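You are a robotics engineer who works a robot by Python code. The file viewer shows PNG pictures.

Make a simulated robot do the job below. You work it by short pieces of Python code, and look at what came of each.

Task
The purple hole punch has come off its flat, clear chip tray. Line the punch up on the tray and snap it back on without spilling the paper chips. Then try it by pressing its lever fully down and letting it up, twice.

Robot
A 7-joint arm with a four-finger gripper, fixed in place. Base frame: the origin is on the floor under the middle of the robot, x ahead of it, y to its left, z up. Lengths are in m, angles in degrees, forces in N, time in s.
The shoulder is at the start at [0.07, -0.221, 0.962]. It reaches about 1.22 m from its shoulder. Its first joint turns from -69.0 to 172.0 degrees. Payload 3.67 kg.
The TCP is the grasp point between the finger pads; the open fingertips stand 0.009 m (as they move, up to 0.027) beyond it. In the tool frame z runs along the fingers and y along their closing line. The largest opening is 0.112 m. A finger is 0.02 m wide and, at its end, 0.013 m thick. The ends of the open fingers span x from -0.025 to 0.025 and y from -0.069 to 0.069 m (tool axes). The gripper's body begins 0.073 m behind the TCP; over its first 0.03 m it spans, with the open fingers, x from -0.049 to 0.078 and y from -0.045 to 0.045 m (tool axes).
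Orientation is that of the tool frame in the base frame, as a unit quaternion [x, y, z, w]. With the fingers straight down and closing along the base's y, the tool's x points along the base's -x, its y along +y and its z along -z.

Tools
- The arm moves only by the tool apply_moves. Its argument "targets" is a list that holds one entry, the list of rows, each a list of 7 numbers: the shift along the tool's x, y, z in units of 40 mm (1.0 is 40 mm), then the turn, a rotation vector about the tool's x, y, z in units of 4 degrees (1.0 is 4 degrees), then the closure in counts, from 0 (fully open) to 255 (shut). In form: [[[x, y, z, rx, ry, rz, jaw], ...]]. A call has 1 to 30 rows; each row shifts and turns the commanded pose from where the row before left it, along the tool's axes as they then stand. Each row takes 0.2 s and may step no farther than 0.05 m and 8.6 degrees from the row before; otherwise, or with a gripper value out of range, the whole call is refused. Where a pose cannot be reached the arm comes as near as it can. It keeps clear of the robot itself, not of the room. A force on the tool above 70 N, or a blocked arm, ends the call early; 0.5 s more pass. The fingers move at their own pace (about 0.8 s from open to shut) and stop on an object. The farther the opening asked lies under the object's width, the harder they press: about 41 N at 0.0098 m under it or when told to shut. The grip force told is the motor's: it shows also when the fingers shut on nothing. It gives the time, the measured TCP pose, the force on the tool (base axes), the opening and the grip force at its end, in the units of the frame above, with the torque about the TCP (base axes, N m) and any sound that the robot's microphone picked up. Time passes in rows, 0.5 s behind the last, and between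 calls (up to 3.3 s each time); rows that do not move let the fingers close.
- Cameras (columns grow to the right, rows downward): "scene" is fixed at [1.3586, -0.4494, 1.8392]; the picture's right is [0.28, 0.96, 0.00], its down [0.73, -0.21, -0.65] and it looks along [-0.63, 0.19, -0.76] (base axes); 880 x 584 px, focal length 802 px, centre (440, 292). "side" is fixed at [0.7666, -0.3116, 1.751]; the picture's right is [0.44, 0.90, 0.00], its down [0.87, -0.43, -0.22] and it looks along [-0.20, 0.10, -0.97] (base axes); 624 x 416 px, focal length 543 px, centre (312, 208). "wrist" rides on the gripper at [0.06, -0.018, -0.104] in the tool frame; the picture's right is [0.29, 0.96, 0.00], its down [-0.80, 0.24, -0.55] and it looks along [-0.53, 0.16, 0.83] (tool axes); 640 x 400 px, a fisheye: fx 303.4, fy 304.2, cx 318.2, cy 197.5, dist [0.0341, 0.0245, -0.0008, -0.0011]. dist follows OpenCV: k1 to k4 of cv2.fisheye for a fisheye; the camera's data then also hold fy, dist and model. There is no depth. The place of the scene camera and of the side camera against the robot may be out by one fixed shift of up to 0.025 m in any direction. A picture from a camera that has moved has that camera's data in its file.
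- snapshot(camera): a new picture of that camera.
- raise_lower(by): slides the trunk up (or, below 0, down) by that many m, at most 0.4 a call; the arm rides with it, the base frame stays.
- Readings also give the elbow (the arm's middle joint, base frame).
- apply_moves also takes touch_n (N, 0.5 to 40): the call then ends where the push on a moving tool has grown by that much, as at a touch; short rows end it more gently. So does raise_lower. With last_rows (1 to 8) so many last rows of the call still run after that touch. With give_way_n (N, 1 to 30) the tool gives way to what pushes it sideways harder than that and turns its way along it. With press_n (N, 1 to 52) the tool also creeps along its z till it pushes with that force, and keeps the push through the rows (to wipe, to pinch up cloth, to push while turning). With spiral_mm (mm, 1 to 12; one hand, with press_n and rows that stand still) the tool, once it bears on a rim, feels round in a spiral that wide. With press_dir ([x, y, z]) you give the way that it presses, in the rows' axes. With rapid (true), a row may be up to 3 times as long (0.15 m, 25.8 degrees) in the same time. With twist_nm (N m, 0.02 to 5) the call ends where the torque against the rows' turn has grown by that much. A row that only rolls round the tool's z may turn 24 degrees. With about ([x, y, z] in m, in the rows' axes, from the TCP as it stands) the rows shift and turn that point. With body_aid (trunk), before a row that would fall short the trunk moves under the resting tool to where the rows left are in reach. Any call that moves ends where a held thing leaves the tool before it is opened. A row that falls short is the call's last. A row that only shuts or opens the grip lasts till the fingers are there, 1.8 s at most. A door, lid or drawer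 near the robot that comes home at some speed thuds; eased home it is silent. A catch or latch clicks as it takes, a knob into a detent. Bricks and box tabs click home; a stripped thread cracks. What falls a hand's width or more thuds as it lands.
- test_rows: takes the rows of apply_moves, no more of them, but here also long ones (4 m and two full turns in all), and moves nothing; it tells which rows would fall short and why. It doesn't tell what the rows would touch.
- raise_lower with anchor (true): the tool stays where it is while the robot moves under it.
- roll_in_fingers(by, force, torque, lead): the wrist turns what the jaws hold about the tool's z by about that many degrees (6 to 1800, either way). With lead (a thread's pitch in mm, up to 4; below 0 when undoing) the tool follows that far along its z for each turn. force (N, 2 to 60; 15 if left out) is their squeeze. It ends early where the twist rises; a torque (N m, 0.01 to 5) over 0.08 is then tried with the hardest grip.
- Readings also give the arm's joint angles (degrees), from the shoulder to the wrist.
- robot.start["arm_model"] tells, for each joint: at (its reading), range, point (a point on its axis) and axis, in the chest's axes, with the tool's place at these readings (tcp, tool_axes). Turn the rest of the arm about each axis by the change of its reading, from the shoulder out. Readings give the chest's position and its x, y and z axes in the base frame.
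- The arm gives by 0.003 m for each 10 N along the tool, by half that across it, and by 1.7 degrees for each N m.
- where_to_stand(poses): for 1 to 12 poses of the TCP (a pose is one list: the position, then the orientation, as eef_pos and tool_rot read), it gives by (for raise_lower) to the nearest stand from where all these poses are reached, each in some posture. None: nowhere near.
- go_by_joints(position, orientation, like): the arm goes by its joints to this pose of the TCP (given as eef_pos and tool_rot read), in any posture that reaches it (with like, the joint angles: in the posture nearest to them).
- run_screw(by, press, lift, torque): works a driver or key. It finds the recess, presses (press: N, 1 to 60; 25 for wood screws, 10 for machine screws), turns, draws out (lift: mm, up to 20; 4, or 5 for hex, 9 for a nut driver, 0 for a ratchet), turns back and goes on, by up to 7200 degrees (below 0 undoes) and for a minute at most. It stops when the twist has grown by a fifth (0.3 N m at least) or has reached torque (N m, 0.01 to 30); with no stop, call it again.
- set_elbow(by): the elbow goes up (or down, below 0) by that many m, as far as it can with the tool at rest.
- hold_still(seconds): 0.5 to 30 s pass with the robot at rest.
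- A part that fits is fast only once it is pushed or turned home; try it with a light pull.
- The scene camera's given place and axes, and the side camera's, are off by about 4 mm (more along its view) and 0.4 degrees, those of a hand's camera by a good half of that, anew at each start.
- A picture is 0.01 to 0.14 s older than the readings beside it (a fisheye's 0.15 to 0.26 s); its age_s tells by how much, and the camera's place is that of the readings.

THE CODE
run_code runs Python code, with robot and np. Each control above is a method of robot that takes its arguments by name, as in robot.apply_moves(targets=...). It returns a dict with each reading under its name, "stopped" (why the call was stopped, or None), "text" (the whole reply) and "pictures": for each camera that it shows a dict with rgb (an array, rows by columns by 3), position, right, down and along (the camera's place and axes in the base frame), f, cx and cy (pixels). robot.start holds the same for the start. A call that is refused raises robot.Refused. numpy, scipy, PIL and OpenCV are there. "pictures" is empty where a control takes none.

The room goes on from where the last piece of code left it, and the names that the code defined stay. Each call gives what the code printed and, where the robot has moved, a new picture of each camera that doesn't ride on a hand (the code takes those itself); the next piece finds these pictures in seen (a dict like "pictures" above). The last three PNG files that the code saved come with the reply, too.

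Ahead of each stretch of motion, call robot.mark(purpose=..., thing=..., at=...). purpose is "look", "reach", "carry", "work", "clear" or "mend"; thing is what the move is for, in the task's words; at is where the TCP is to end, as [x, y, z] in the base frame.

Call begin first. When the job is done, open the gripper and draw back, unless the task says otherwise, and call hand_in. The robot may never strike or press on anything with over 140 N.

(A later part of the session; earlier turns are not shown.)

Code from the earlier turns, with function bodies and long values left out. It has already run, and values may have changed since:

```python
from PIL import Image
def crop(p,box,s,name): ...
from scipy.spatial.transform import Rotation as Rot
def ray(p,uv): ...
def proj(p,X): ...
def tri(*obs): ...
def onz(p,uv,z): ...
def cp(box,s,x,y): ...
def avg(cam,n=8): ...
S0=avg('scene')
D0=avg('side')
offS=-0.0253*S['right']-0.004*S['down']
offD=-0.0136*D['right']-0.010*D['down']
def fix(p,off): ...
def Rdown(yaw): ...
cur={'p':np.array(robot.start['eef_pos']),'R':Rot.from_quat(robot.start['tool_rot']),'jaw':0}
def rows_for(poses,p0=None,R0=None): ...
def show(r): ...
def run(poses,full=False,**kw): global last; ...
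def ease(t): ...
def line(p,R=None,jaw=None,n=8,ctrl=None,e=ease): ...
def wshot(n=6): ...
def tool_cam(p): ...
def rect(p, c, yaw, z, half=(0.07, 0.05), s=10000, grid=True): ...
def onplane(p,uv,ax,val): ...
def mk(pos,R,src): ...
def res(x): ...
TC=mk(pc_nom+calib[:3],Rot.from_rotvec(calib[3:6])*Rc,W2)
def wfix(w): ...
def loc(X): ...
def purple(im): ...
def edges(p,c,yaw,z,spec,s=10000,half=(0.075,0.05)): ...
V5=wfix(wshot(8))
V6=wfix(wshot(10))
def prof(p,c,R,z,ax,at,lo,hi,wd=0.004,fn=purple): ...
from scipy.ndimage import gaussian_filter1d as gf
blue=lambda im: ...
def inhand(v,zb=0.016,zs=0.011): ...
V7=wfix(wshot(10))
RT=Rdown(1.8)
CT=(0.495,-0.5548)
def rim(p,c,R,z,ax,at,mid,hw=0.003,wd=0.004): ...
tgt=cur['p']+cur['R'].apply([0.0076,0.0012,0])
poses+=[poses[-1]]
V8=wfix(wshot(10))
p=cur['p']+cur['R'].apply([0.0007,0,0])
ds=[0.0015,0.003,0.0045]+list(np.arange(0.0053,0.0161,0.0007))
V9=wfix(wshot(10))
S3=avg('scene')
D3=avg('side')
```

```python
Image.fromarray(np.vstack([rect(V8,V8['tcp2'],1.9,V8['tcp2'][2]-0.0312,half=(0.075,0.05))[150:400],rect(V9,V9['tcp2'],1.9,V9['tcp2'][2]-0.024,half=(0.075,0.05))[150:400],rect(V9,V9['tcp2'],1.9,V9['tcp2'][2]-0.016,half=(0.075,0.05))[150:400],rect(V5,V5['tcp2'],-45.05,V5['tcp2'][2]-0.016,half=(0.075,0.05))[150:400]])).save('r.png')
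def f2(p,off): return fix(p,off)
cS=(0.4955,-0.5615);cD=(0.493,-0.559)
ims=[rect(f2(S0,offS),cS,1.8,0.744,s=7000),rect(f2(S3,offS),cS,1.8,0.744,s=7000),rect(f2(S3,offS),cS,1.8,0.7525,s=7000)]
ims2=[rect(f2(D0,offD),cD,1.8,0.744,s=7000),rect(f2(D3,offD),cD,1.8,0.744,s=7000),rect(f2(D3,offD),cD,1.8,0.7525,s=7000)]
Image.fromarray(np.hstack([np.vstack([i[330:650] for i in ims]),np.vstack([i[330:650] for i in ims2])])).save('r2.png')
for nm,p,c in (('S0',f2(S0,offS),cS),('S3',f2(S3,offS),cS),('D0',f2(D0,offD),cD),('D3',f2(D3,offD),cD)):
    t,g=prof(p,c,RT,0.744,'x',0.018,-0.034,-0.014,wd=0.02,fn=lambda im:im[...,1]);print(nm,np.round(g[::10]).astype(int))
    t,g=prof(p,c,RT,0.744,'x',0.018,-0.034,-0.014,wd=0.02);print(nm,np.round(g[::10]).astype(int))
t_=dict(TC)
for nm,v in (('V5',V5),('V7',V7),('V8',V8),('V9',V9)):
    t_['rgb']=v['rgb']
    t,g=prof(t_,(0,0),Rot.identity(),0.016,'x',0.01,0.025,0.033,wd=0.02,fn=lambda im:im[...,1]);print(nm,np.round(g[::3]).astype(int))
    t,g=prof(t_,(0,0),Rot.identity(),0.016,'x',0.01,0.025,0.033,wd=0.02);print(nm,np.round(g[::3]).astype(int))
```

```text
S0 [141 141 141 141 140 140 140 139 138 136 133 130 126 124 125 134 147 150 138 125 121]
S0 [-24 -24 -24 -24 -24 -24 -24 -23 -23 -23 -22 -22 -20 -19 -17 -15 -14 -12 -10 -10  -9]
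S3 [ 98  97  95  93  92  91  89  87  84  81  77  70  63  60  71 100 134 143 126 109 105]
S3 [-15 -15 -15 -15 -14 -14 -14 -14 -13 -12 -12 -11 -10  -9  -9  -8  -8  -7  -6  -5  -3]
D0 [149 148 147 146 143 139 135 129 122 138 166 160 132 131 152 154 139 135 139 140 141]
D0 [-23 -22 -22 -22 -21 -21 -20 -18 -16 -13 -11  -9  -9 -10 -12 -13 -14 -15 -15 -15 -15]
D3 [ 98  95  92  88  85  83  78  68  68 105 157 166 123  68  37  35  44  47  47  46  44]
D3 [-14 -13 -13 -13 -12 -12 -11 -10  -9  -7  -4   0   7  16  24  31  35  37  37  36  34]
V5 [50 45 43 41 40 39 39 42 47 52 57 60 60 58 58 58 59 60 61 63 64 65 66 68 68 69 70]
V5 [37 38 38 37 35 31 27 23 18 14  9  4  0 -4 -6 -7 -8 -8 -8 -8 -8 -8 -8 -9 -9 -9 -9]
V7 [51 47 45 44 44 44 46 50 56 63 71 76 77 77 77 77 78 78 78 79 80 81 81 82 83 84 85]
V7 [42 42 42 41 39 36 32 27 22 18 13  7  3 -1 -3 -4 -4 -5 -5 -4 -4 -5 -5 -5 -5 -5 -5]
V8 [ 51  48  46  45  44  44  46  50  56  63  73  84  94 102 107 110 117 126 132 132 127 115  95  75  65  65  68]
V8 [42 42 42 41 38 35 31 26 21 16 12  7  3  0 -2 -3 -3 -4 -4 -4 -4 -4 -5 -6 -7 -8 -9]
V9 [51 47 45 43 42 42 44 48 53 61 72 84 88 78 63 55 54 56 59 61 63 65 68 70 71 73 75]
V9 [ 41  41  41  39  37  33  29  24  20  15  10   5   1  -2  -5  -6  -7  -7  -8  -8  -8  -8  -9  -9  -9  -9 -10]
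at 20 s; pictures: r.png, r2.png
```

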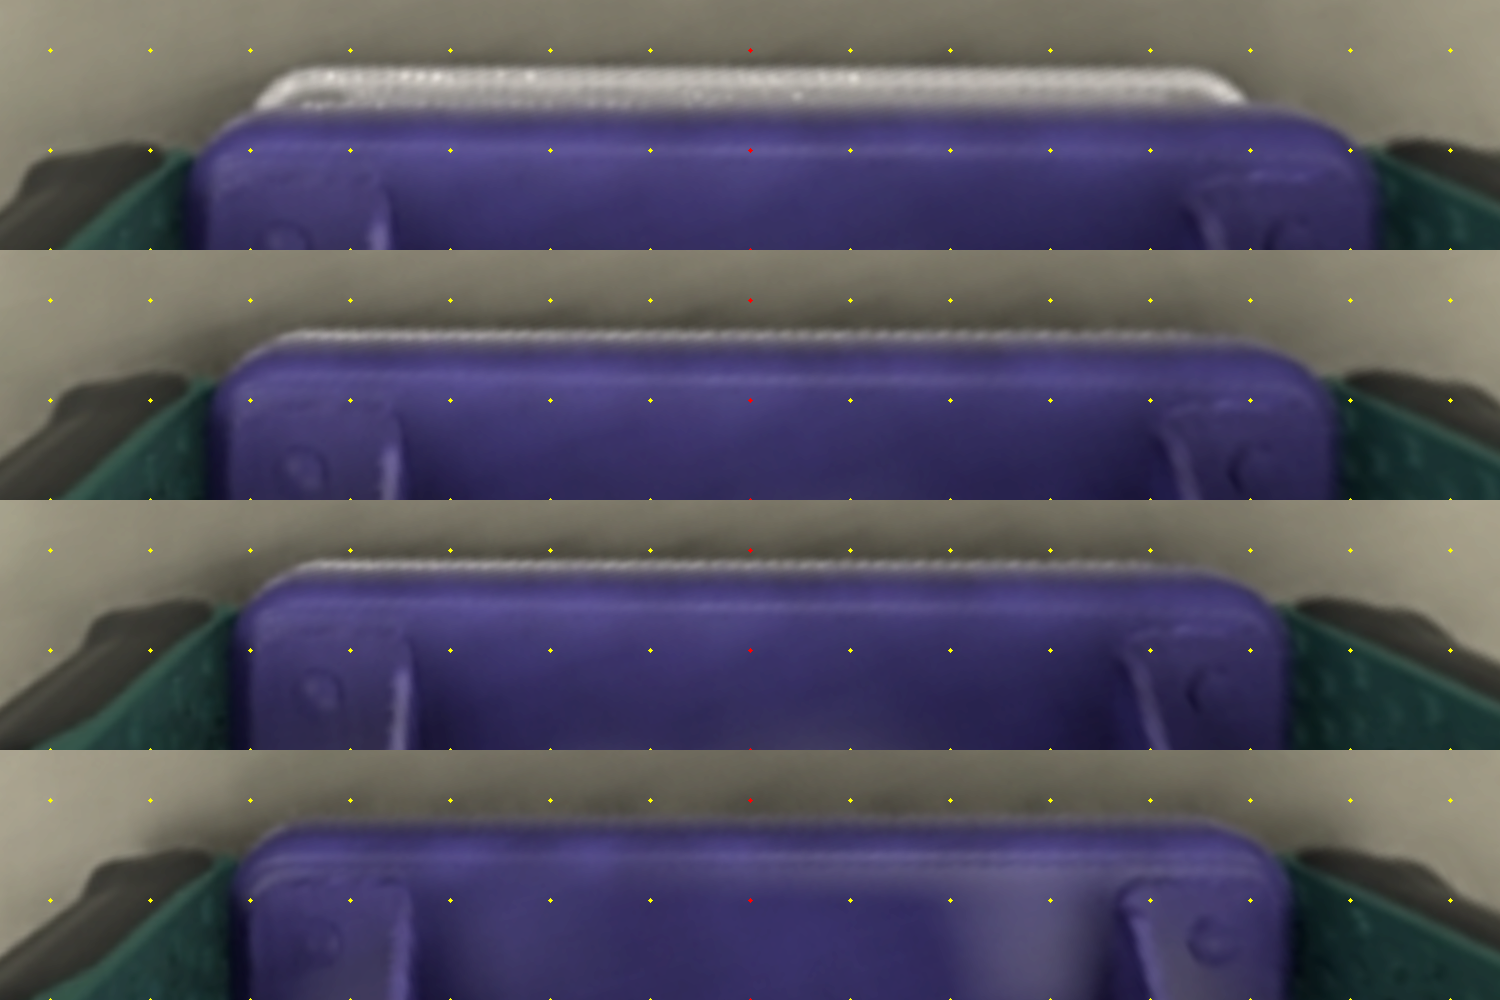

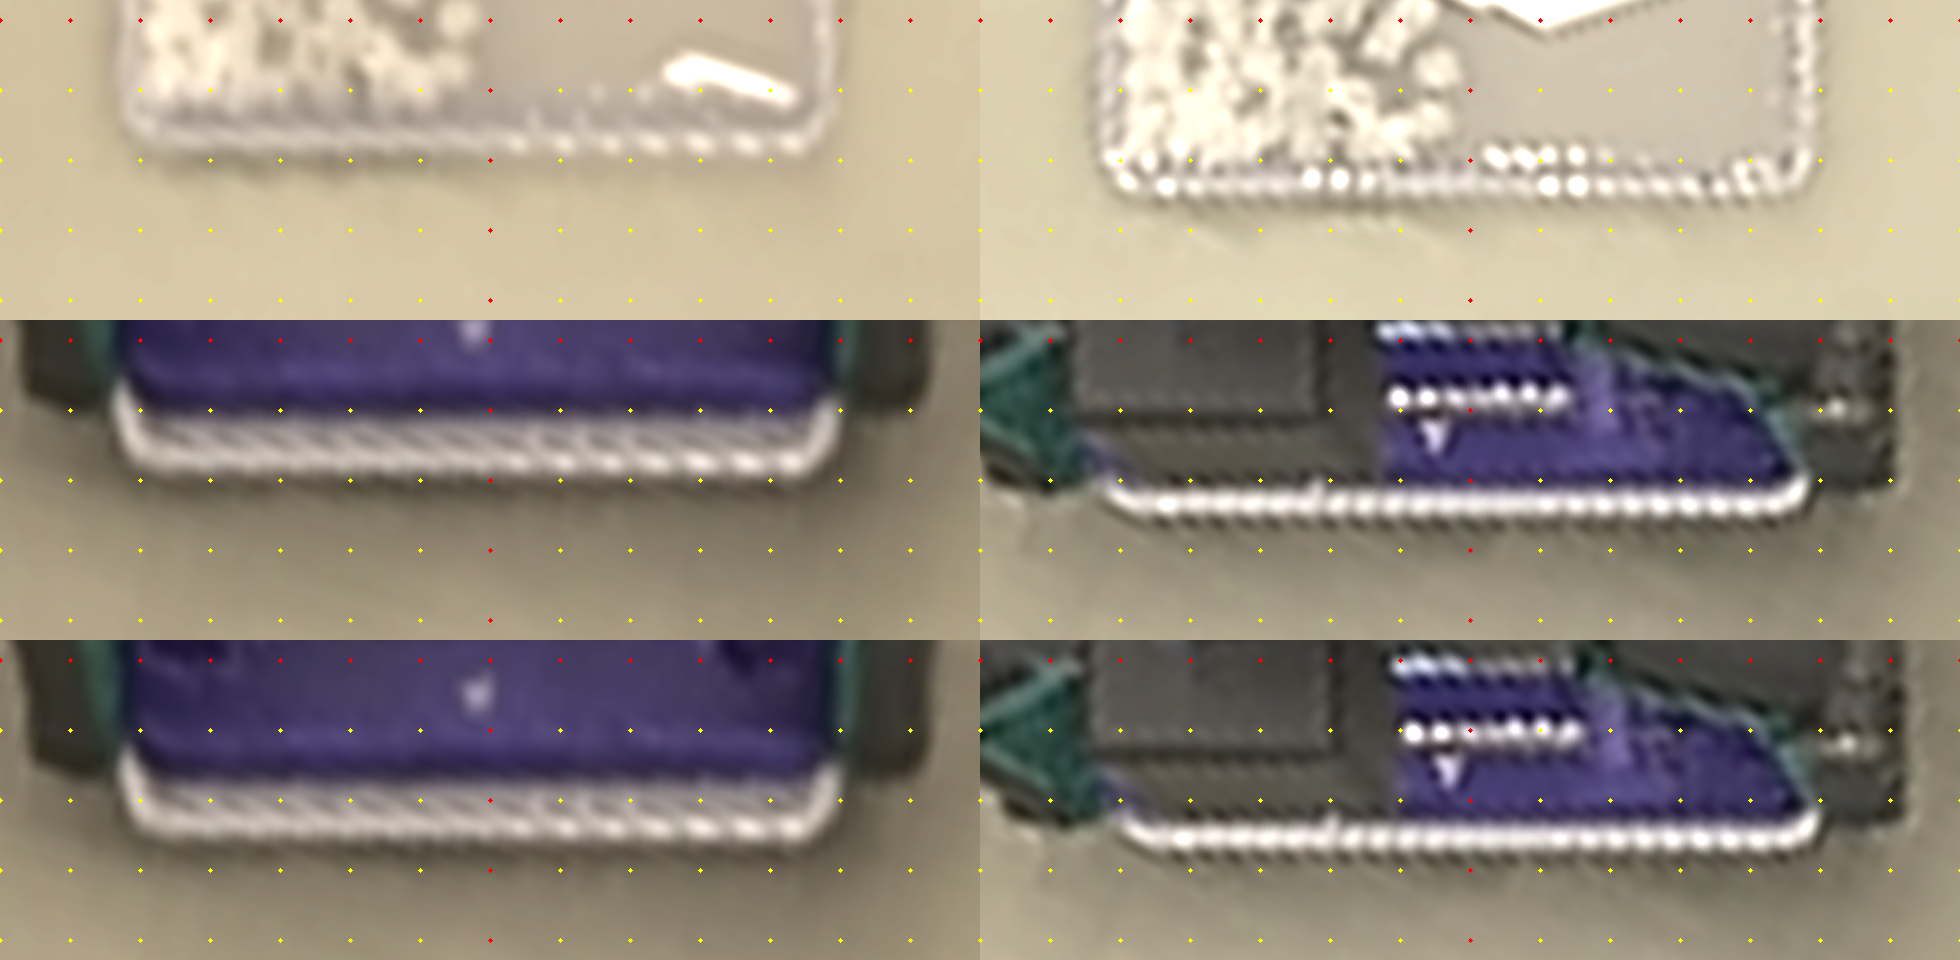

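```python
robot.mark(purpose='work',thing='purple hole punch',at=[0.497,-0.5538,0.769])
cur['p']=np.array([0.4965,-0.5536,0.7743])
p=cur['p']+cur['R'].apply([-0.0008,-0.0002,0])
ds=[-0.0005,-0.0003]+list(np.arange(0.0005,0.009,0.0007))
r=run([(p+[0,0,-d],cur['R'],58) for d in ds],touch_n=8,full=True)
def look(tag=''):
    global V,Sx,Dx
    V=wfix(wshot(8));print(V['tcp2'],(V['R2']*Rot.from_quat([0,1,0,0]).inv()).as_euler('zyx',degrees=True))
    crop(V,(170,20,490,200),5,'w.png')
    Sx=avg('scene',4);a=crop(Sx,(180,300,300,400),7,'a.png')
    Dx=avg('side',4);b=crop(Dx,(80,210,185,310),7,'a.png')
    o=Image.new('RGB',(a.width+b.width,700));o.paste(a,(0,0));o.paste(b,(a.width,0));o.save('a.png')
    print(inhand(V))
    for nm,p,c in (('S',f2(Sx,offS),cS),('D',f2(Dx,offD),cD)):
        t,g=prof(p,c,RT,0.744,'x',0.018,-0.030,-0.006,wd=0.02,fn=lambda im:im[...,1]);print(nm,np.round(g[::10]).astype(int))
    t_['rgb']=V['rgb']
    t,g=prof(t_,(0,0),Rot.identity(),0.016,'x',0.01,0.025,0.033,wd=0.02,fn=lambda im:im[...,1]);print('W',np.round(g[::3]).astype(int))
look()
```

```text
t: 24.3
eef_pos: [0.4959, -0.5547, 0.768]
tool_rot: [-0.017, 1.0, 0.0, -0.001]
contact_force: [-0.3, -0.2, -0.5]
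torque: [0.0, -0.02, -0.01]
grip_width: 0.101
finger_force: 39.9
joint angles: [164.2, 29.5, -28.5, 123.1, -32.6, -32.2, -10.5]
elbow: [0.2201, -0.4937, 1.3836]
joints allow a turn about the tool's z of: [270.0, -170.0]
trunk travel left (down, up): [-0.41, 0.43]
chest position: [-0.0006, -0.0012, 0.9617]
chest axes: [[1.0, 0.0, -0.0002], [0.0, 1.0, 0.0005], [0.0002, -0.0005, 1.0]]
heard: snap
stopped in row 15: the force on the tool changed by as much as was asked; the commanded pose now lies on the row's line, as far along as the tool got
wrist noise 3.5360952382930058
[ 0.4975 -0.5546  0.7685] [ 1.8288  0.0553 -0.019 ]
scene noise 0.6245025682758799
side noise 0.6425118997798515
[28.1, 28.1, 28.1, 28.1, 28.2, -50.7, 50.8]
S [ 95  93  90  87  83  80  77  75  72  68  67  72  90 110 107  79  48  31  27  33  41  46  47  45]
D [89 88 86 85 81 82 95 96 65 36 35 41 42 42 46 48 40 35 52 82 94 77 52 41]
W [51 48 45 44 42 41 42 46 50 57 68 83 93 88 74 65 64 66 68 71 73 76 78 79 81 83 84]
at 24 s; pictures: scene, side, w.png, a.png
```

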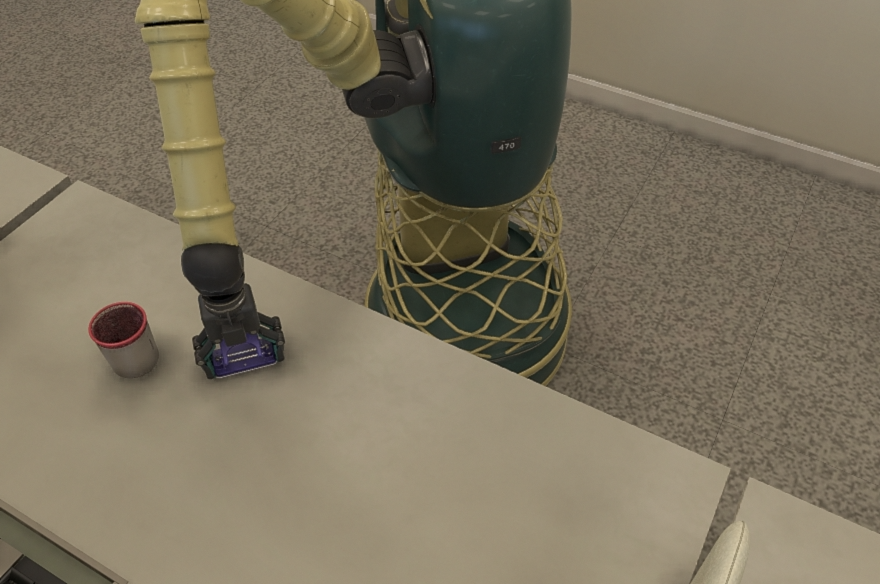

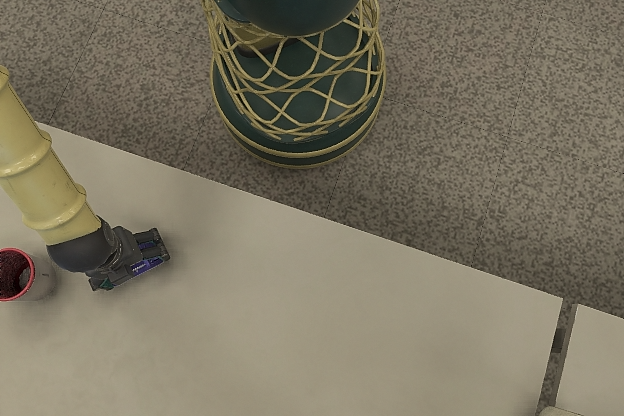

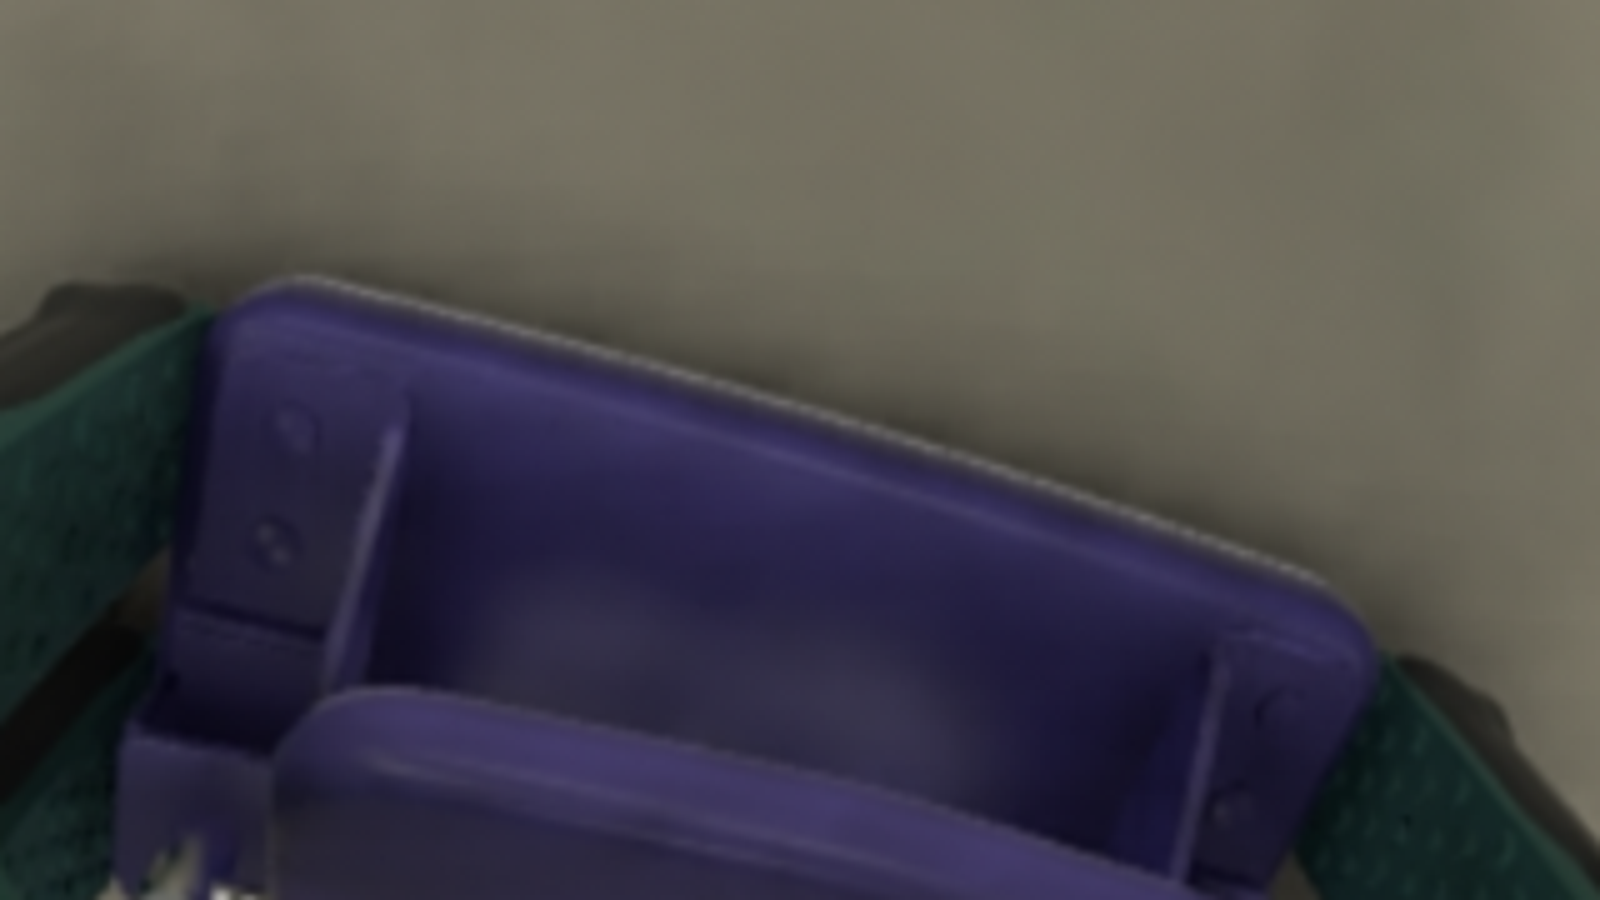

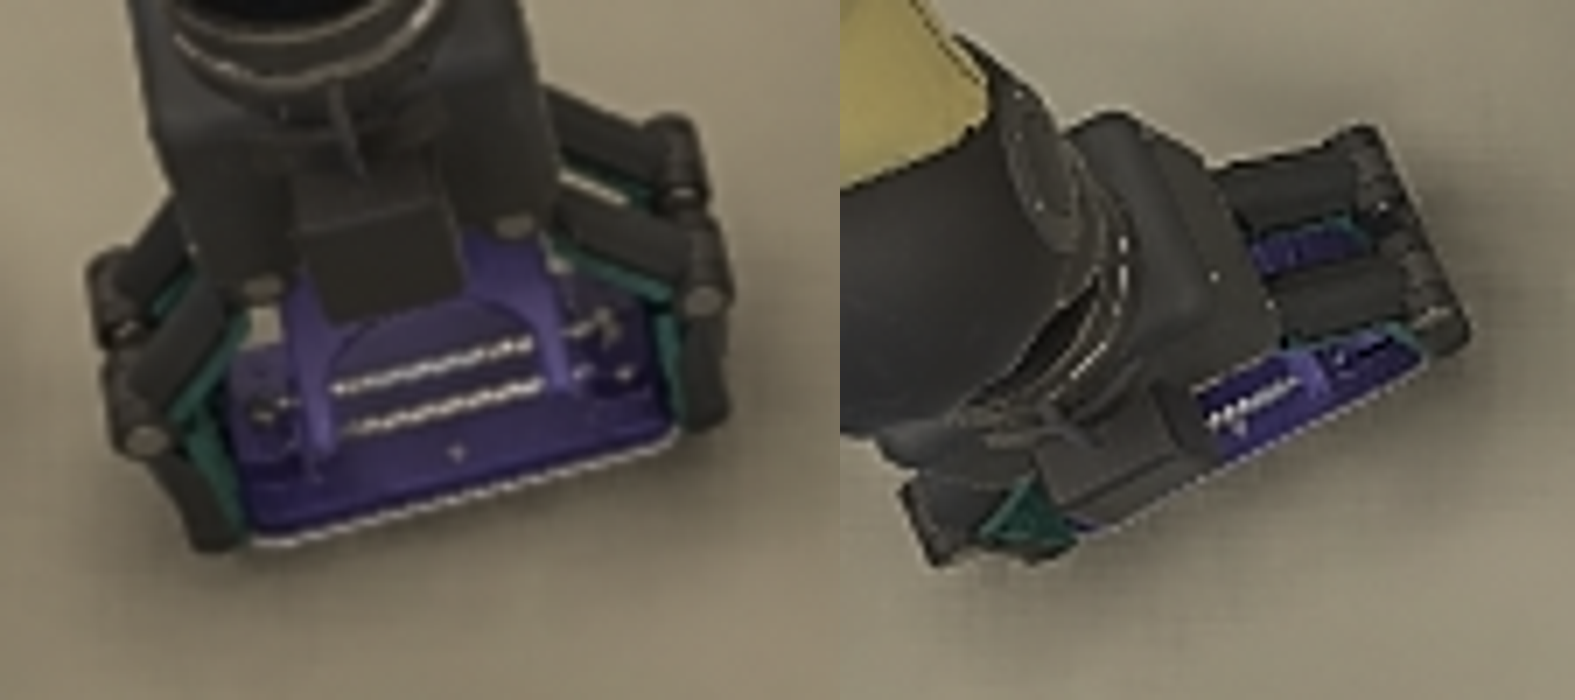

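```python
cur['p']=np.array([0.4970,-0.5545,0.7682]);seat=cur['p'].copy()
robot.mark(purpose='work',thing='purple hole punch',at=[0.497,-0.5545,0.767])
ds=[0.001,0.002,0.003,0.004,0.005,0.006,0.007,0.007,0.007]
r=run([(seat+[0,0,-d],cur['R'],58) for d in ds],full=True)
look()
```

```text
t: 26.2
eef_pos: [0.4953, -0.5546, 0.7678]
tool_rot: [-0.017, 1.0, 0.0, -0.001]
contact_force: [-6.5, -2.6, 18.5]
mean force: [-5.61, -2.26, 18.69]
torque: [0.05, 0.08, -0.01]
grip_width: 0.101
finger_force: 40.6
joint angles: [164.0, 29.5, -28.5, 123.0, -32.6, -32.2, -10.6]
elbow: [0.2248, -0.494, 1.3814]
joints allow a turn about the tool's z of: [270.0, -170.0]
trunk travel left (down, up): [-0.41, 0.43]
chest position: [-0.0003, 0.0009, 0.9619]
chest axes: [[1.0, -0.0003, 0.0011], [0.0003, 1.0, -0.0003], [-0.0011, 0.0003, 1.0]]
wrist noise 3.2221111390185
[ 0.4953 -0.5539  0.7681] [1.917  0.156  0.0069]
scene noise 0.6248253341130542
side noise 0.6434265572103237
[28.1, 28.1, 28.1, 28.2, 28.2, -50.7, 50.9]
S [ 96  94  91  88  85  81  78  76  73  70  67  67  77  97 106  88  58  37  29  31  38  45  48  46]
D [88 87 86 85 83 80 82 91 78 42 29 40 46 45 45 45 41 38 42 56 78 80 51 36]
W [50 47 44 43 41 40 41 44 49 56 67 83 92 86 72 63 62 65 67 70 72 74 76 78 80 81 83]
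at 26 s; pictures: scene, side, w.png, a.png
```

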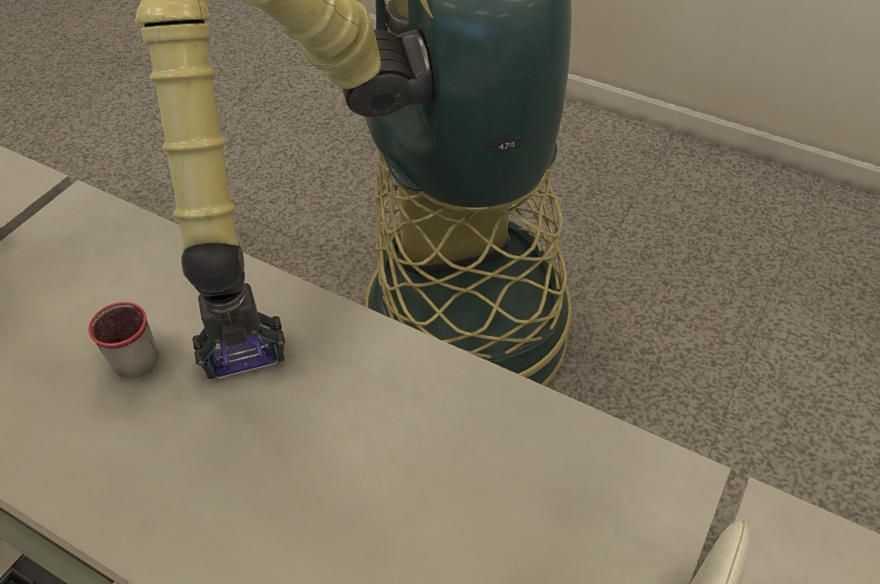

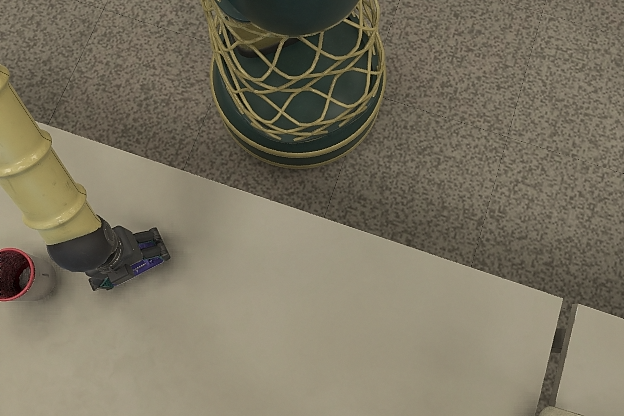

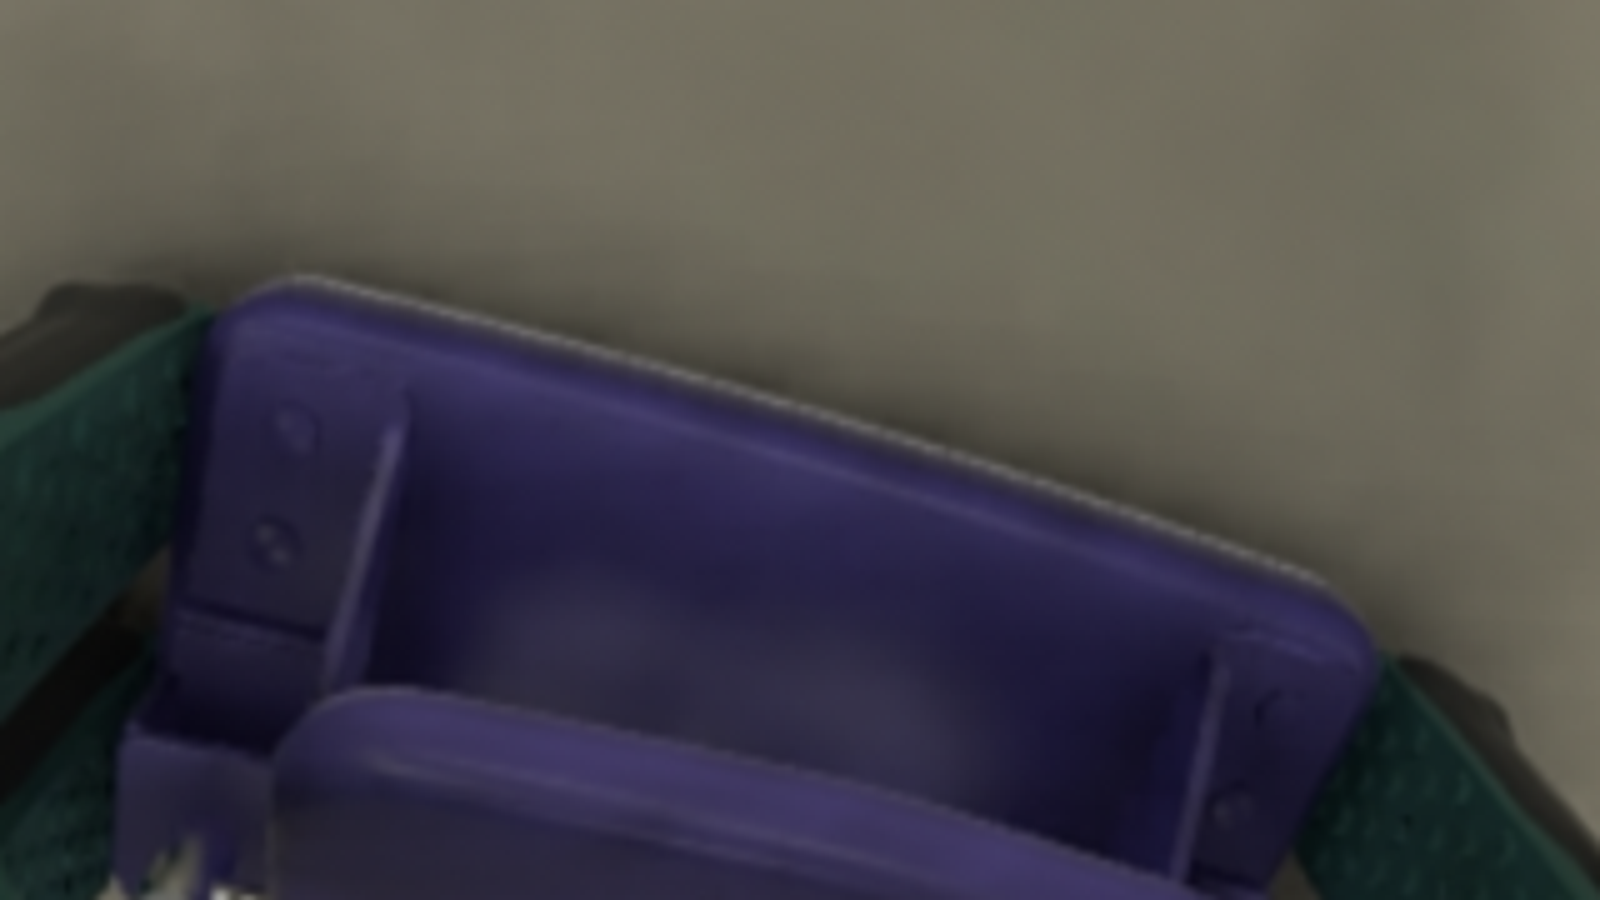

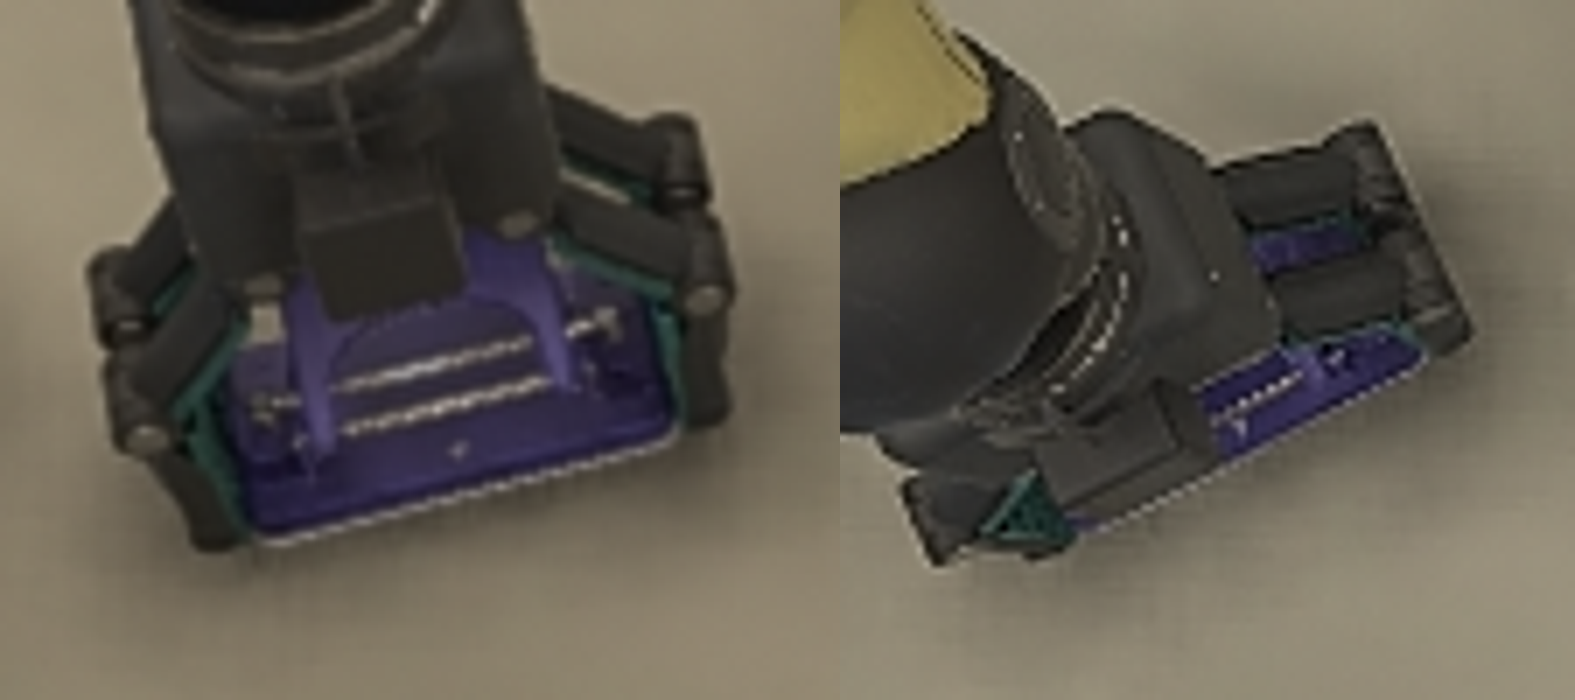

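```python
robot.mark(purpose='work',thing='purple hole punch',at=[0.497,-0.5545,0.776])
r=run(line(seat+[0,0,0.008],n=5),full=True)
look()
```

```text
t: 27.7
eef_pos: [0.4963, -0.5549, 0.7746]
tool_rot: [-0.017, 1.0, 0.0, -0.001]
contact_force: [-0.2, 0.3, -1.3]
torque: [-0.01, -0.02, -0.02]
grip_width: 0.101
finger_force: 39.6
joint angles: [164.9, 29.2, -28.6, 123.0, -32.2, -33.1, -10.9]
elbow: [0.2194, -0.4913, 1.384]
joints allow a turn about the tool's z of: [270.0, -170.0]
trunk travel left (down, up): [-0.41, 0.43]
chest position: [-0.0004, -0.0011, 0.9619]
chest axes: [[1.0, 0.0, -0.0002], [0.0, 1.0, 0.0007], [0.0002, -0.0007, 1.0]]
wrist noise 5.529278097540114
[ 0.4969 -0.5551  0.7766] [1.9446 0.1094 0.0436]
scene noise 0.6249633305361193
side noise 0.643038869322052
[28.0, 28.0, 28.0, 28.1, 28.1, -50.6, 50.9]
S [ 90  89  87  84  82  79  76  72  69  65  63  61  59  56  52  50  55  75 103 111  88  57  38  32]
D [85 84 83 82 81 77 71 78 92 80 51 41 45 46 45 48 48 42 37 40 54 81 93 67]
W [53 49 47 45 44 44 46 50 56 64 76 90 96 86 68 56 55 57 59 61 63 65 68 70 72 74 76]
at 28 s; pictures: scene, side, w.png, a.png
```

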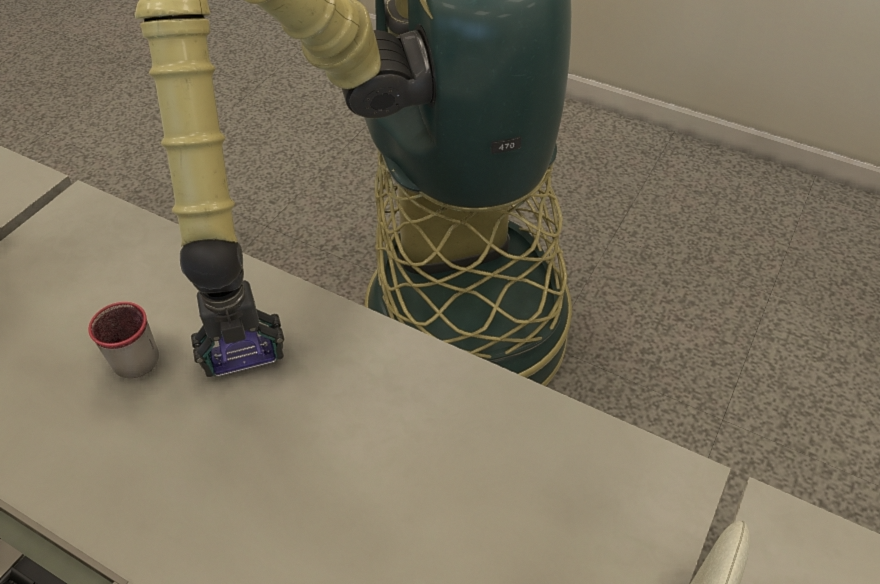

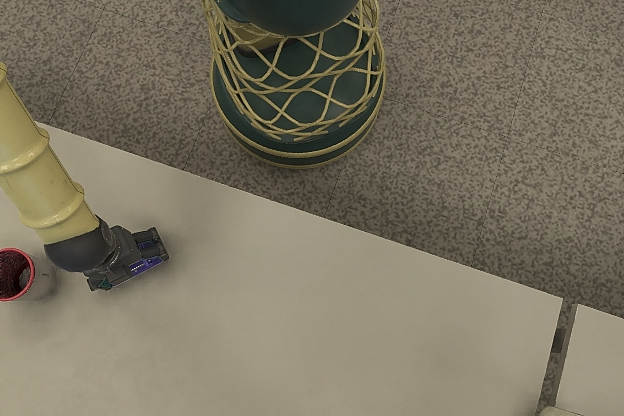

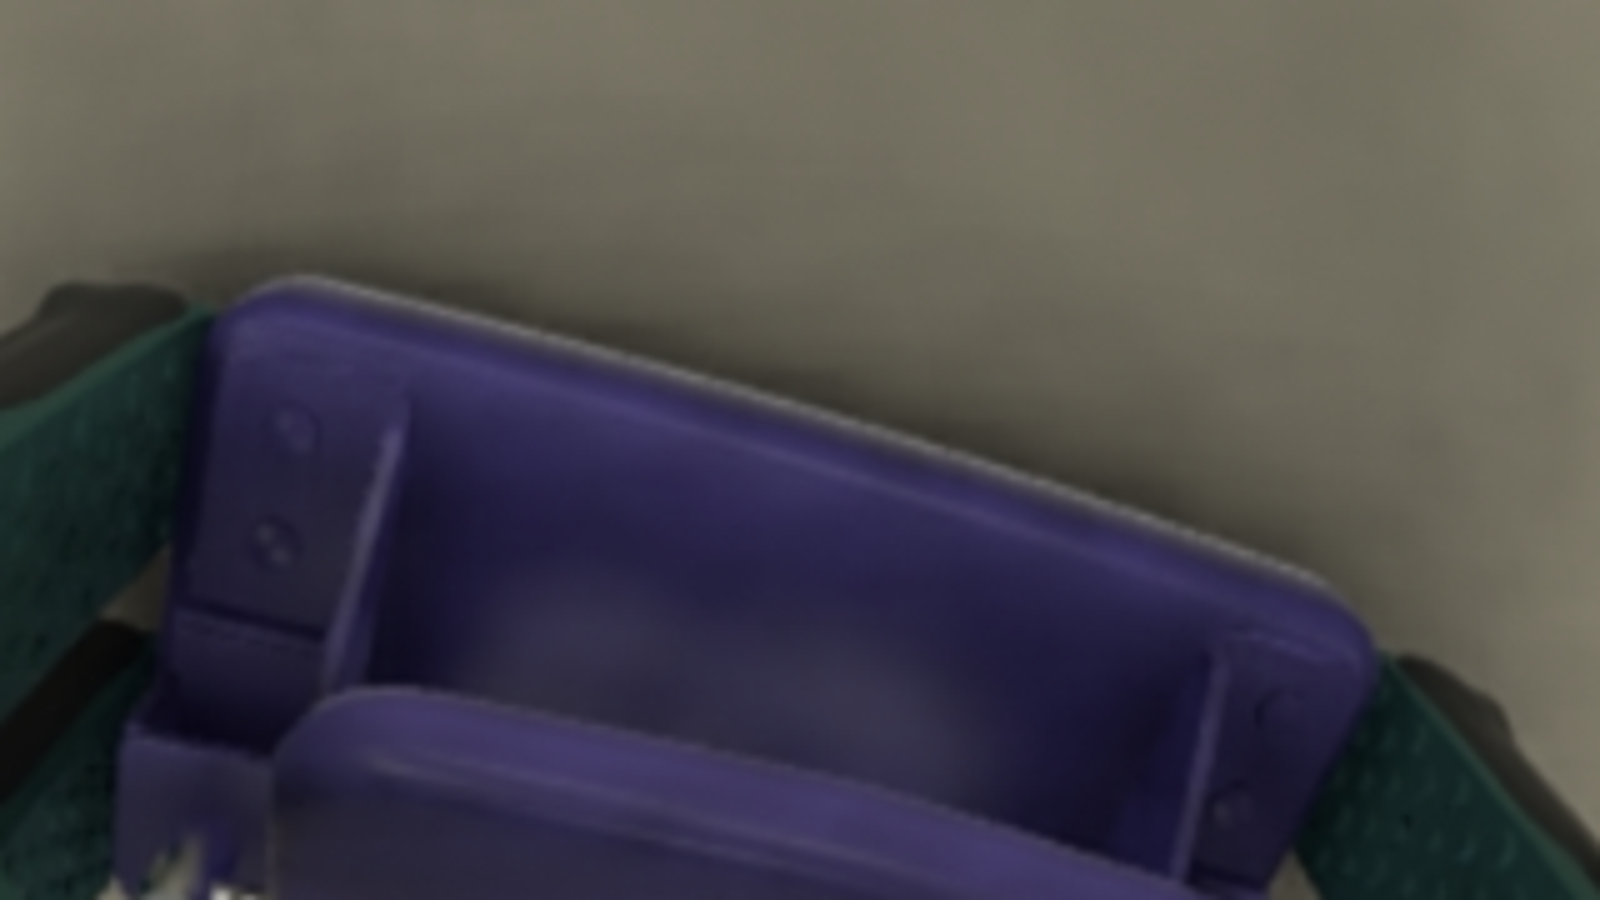

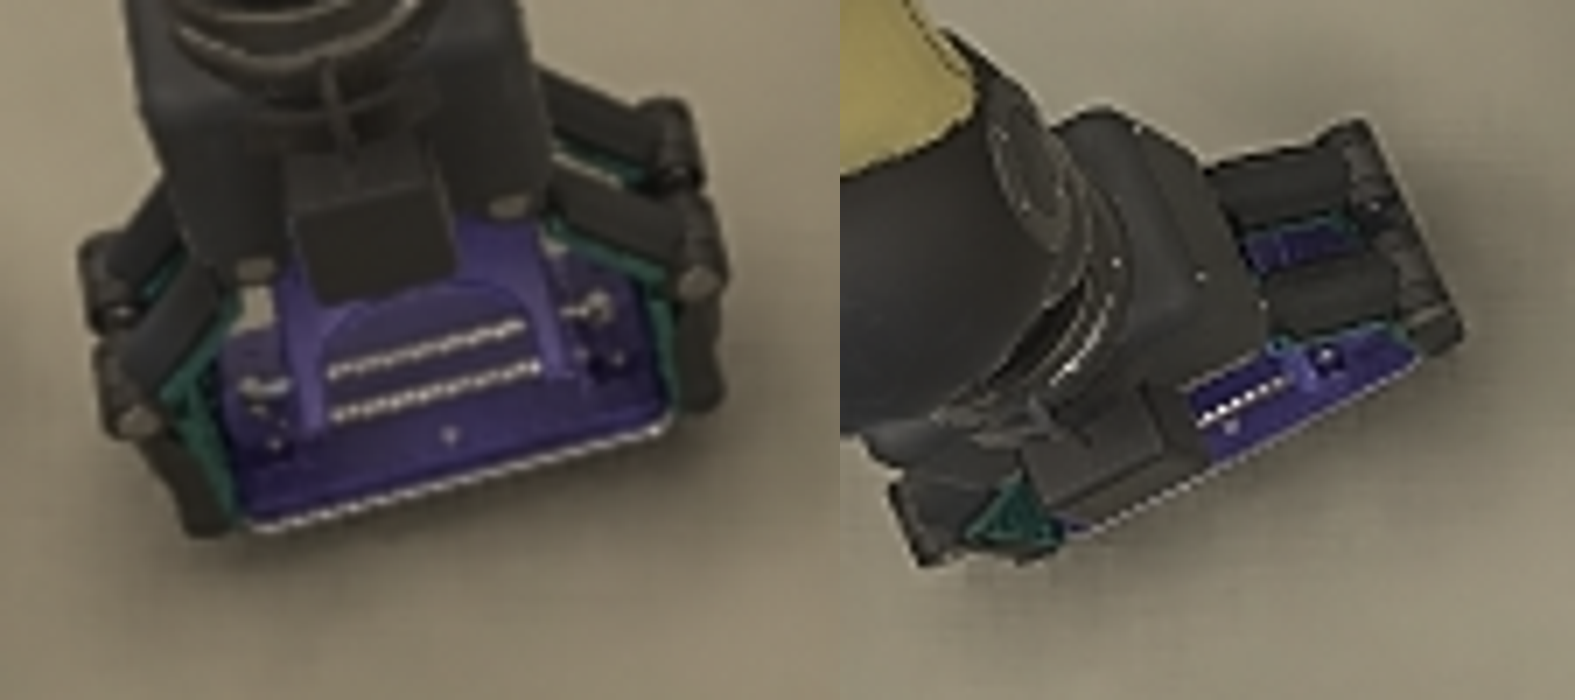

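```python
robot.mark(purpose='carry',thing='purple hole punch',at=[0.497,-0.5545,0.768])
R0=cur['R']
r=run(line(seat+[0,0,-0.0006],n=5))
robot.mark(purpose='clear',thing='purple hole punch',at=[0.497,-0.5545,0.83])
poses=[(cur['p'],R0,j) for j in (25,0,0)]+[(seat+[0,0,h],R0,j) for h,j in ((0.004,0),(0.016,0),(0.036,0),(0.056,15),(0.070,50))]
r=run(poses)
ex=R0.apply([1,0,0]);hinge=np.array([seat[0],seat[1],0.778])-0.019*ex
RP=R0*Rot.from_euler('y',-15,degrees=True);ct=np.array([0.025,0,0.0255]);Rc_=0.0392
def arc(a,dz=0): return hinge+Rc_*(np.cos(np.radians(a))*ex+np.sin(np.radians(a))*np.array([0,0,1]))-RP.apply(ct)+[0,0,dz]
print(arc(36.6),arc(5))
Va=wfix(wshot(4));crop(Va,(130,0,530,290),3,'w0.png')
robot.mark(purpose='reach',thing='lever of the hole punch',at=[float(x) for x in arc(36.6)])
poses=line(arc(36.6,0.010),RP,n=6,ctrl=[cur['p']+[0,0,0.012]])
poses=[(p,R,j) for (p,R,_),j in zip(poses,(95,150,205,255,255,255))]
r=run(poses,full=True)
def look2():
    global V,Sx,Dx
    V=wfix(wshot(6));print(V['tcp2'])
    crop(V,(130,40,530,330),3,'w.png')
    Sx=avg('scene',4);a=crop(Sx,(180,295,300,395),7,'a.png')
    Dx=avg('side',4);b=crop(Dx,(80,210,185,310),7,'a.png')
    o=Image.new('RGB',(a.width+b.width,700));o.paste(a,(0,0));o.paste(b,(a.width,0));o.save('a.png')
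look2();Sup=Sx;Vup=V
```

```text
{'stopped': None, 't': 28.7, 'eef_pos': [0.4953, -0.5544, 0.7685], 'contact_force': [1.1, -0.5, 1.3], 'torque': [0.09, 0.05, 0.0], 'grip_width': 0.101, 'finger_force': 39.8}
 euler [ 1.9479  0.1146 -0.0019]
{'stopped': None, 't': 31.5, 'eef_pos': [0.4951, -0.553, 0.839], 'contact_force': [-0.1, -0.4, 0.0], 'torque': [0.0, -0.01, 0.02], 'grip_width': 0.0897, 'finger_force': 0.1}
 euler [ 1.9479  0.     -0.    ]
[ 0.5021 -0.5543  0.8325] [ 0.4945 -0.5546  0.8125]
wrist noise 2.0182743914376804
t: 33.0
eef_pos: [0.5018, -0.5541, 0.8429]
tool_rot: [-0.017, 0.991, 0.004, 0.129]
contact_force: [1.5, 0.3, 0.3]
torque: [-0.01, 0.01, 0.0]
grip_width: 0.0
finger_force: 32.0
joint angles: [169.6, 18.3, -37.3, 127.1, 6.4, -22.6, -48.7]
elbow: [0.1879, -0.4065, 1.4369]
joints allow a turn about the tool's z of: [280.0, -120.0]
trunk travel left (down, up): [-0.41, 0.43]
chest position: [-0.0008, -0.0004, 0.9613]
chest axes: [[1.0, 0.0, -0.0001], [0.0, 1.0, 0.0003], [0.0001, -0.0003, 1.0]]
wrist noise 2.914122007230612
[ 0.5013 -0.5542  0.843 ]
scene noise 0.6244023069694529
side noise 0.6428607698771149
at 33 s; pictures: scene, side, w0.png, w.png, a.png
```

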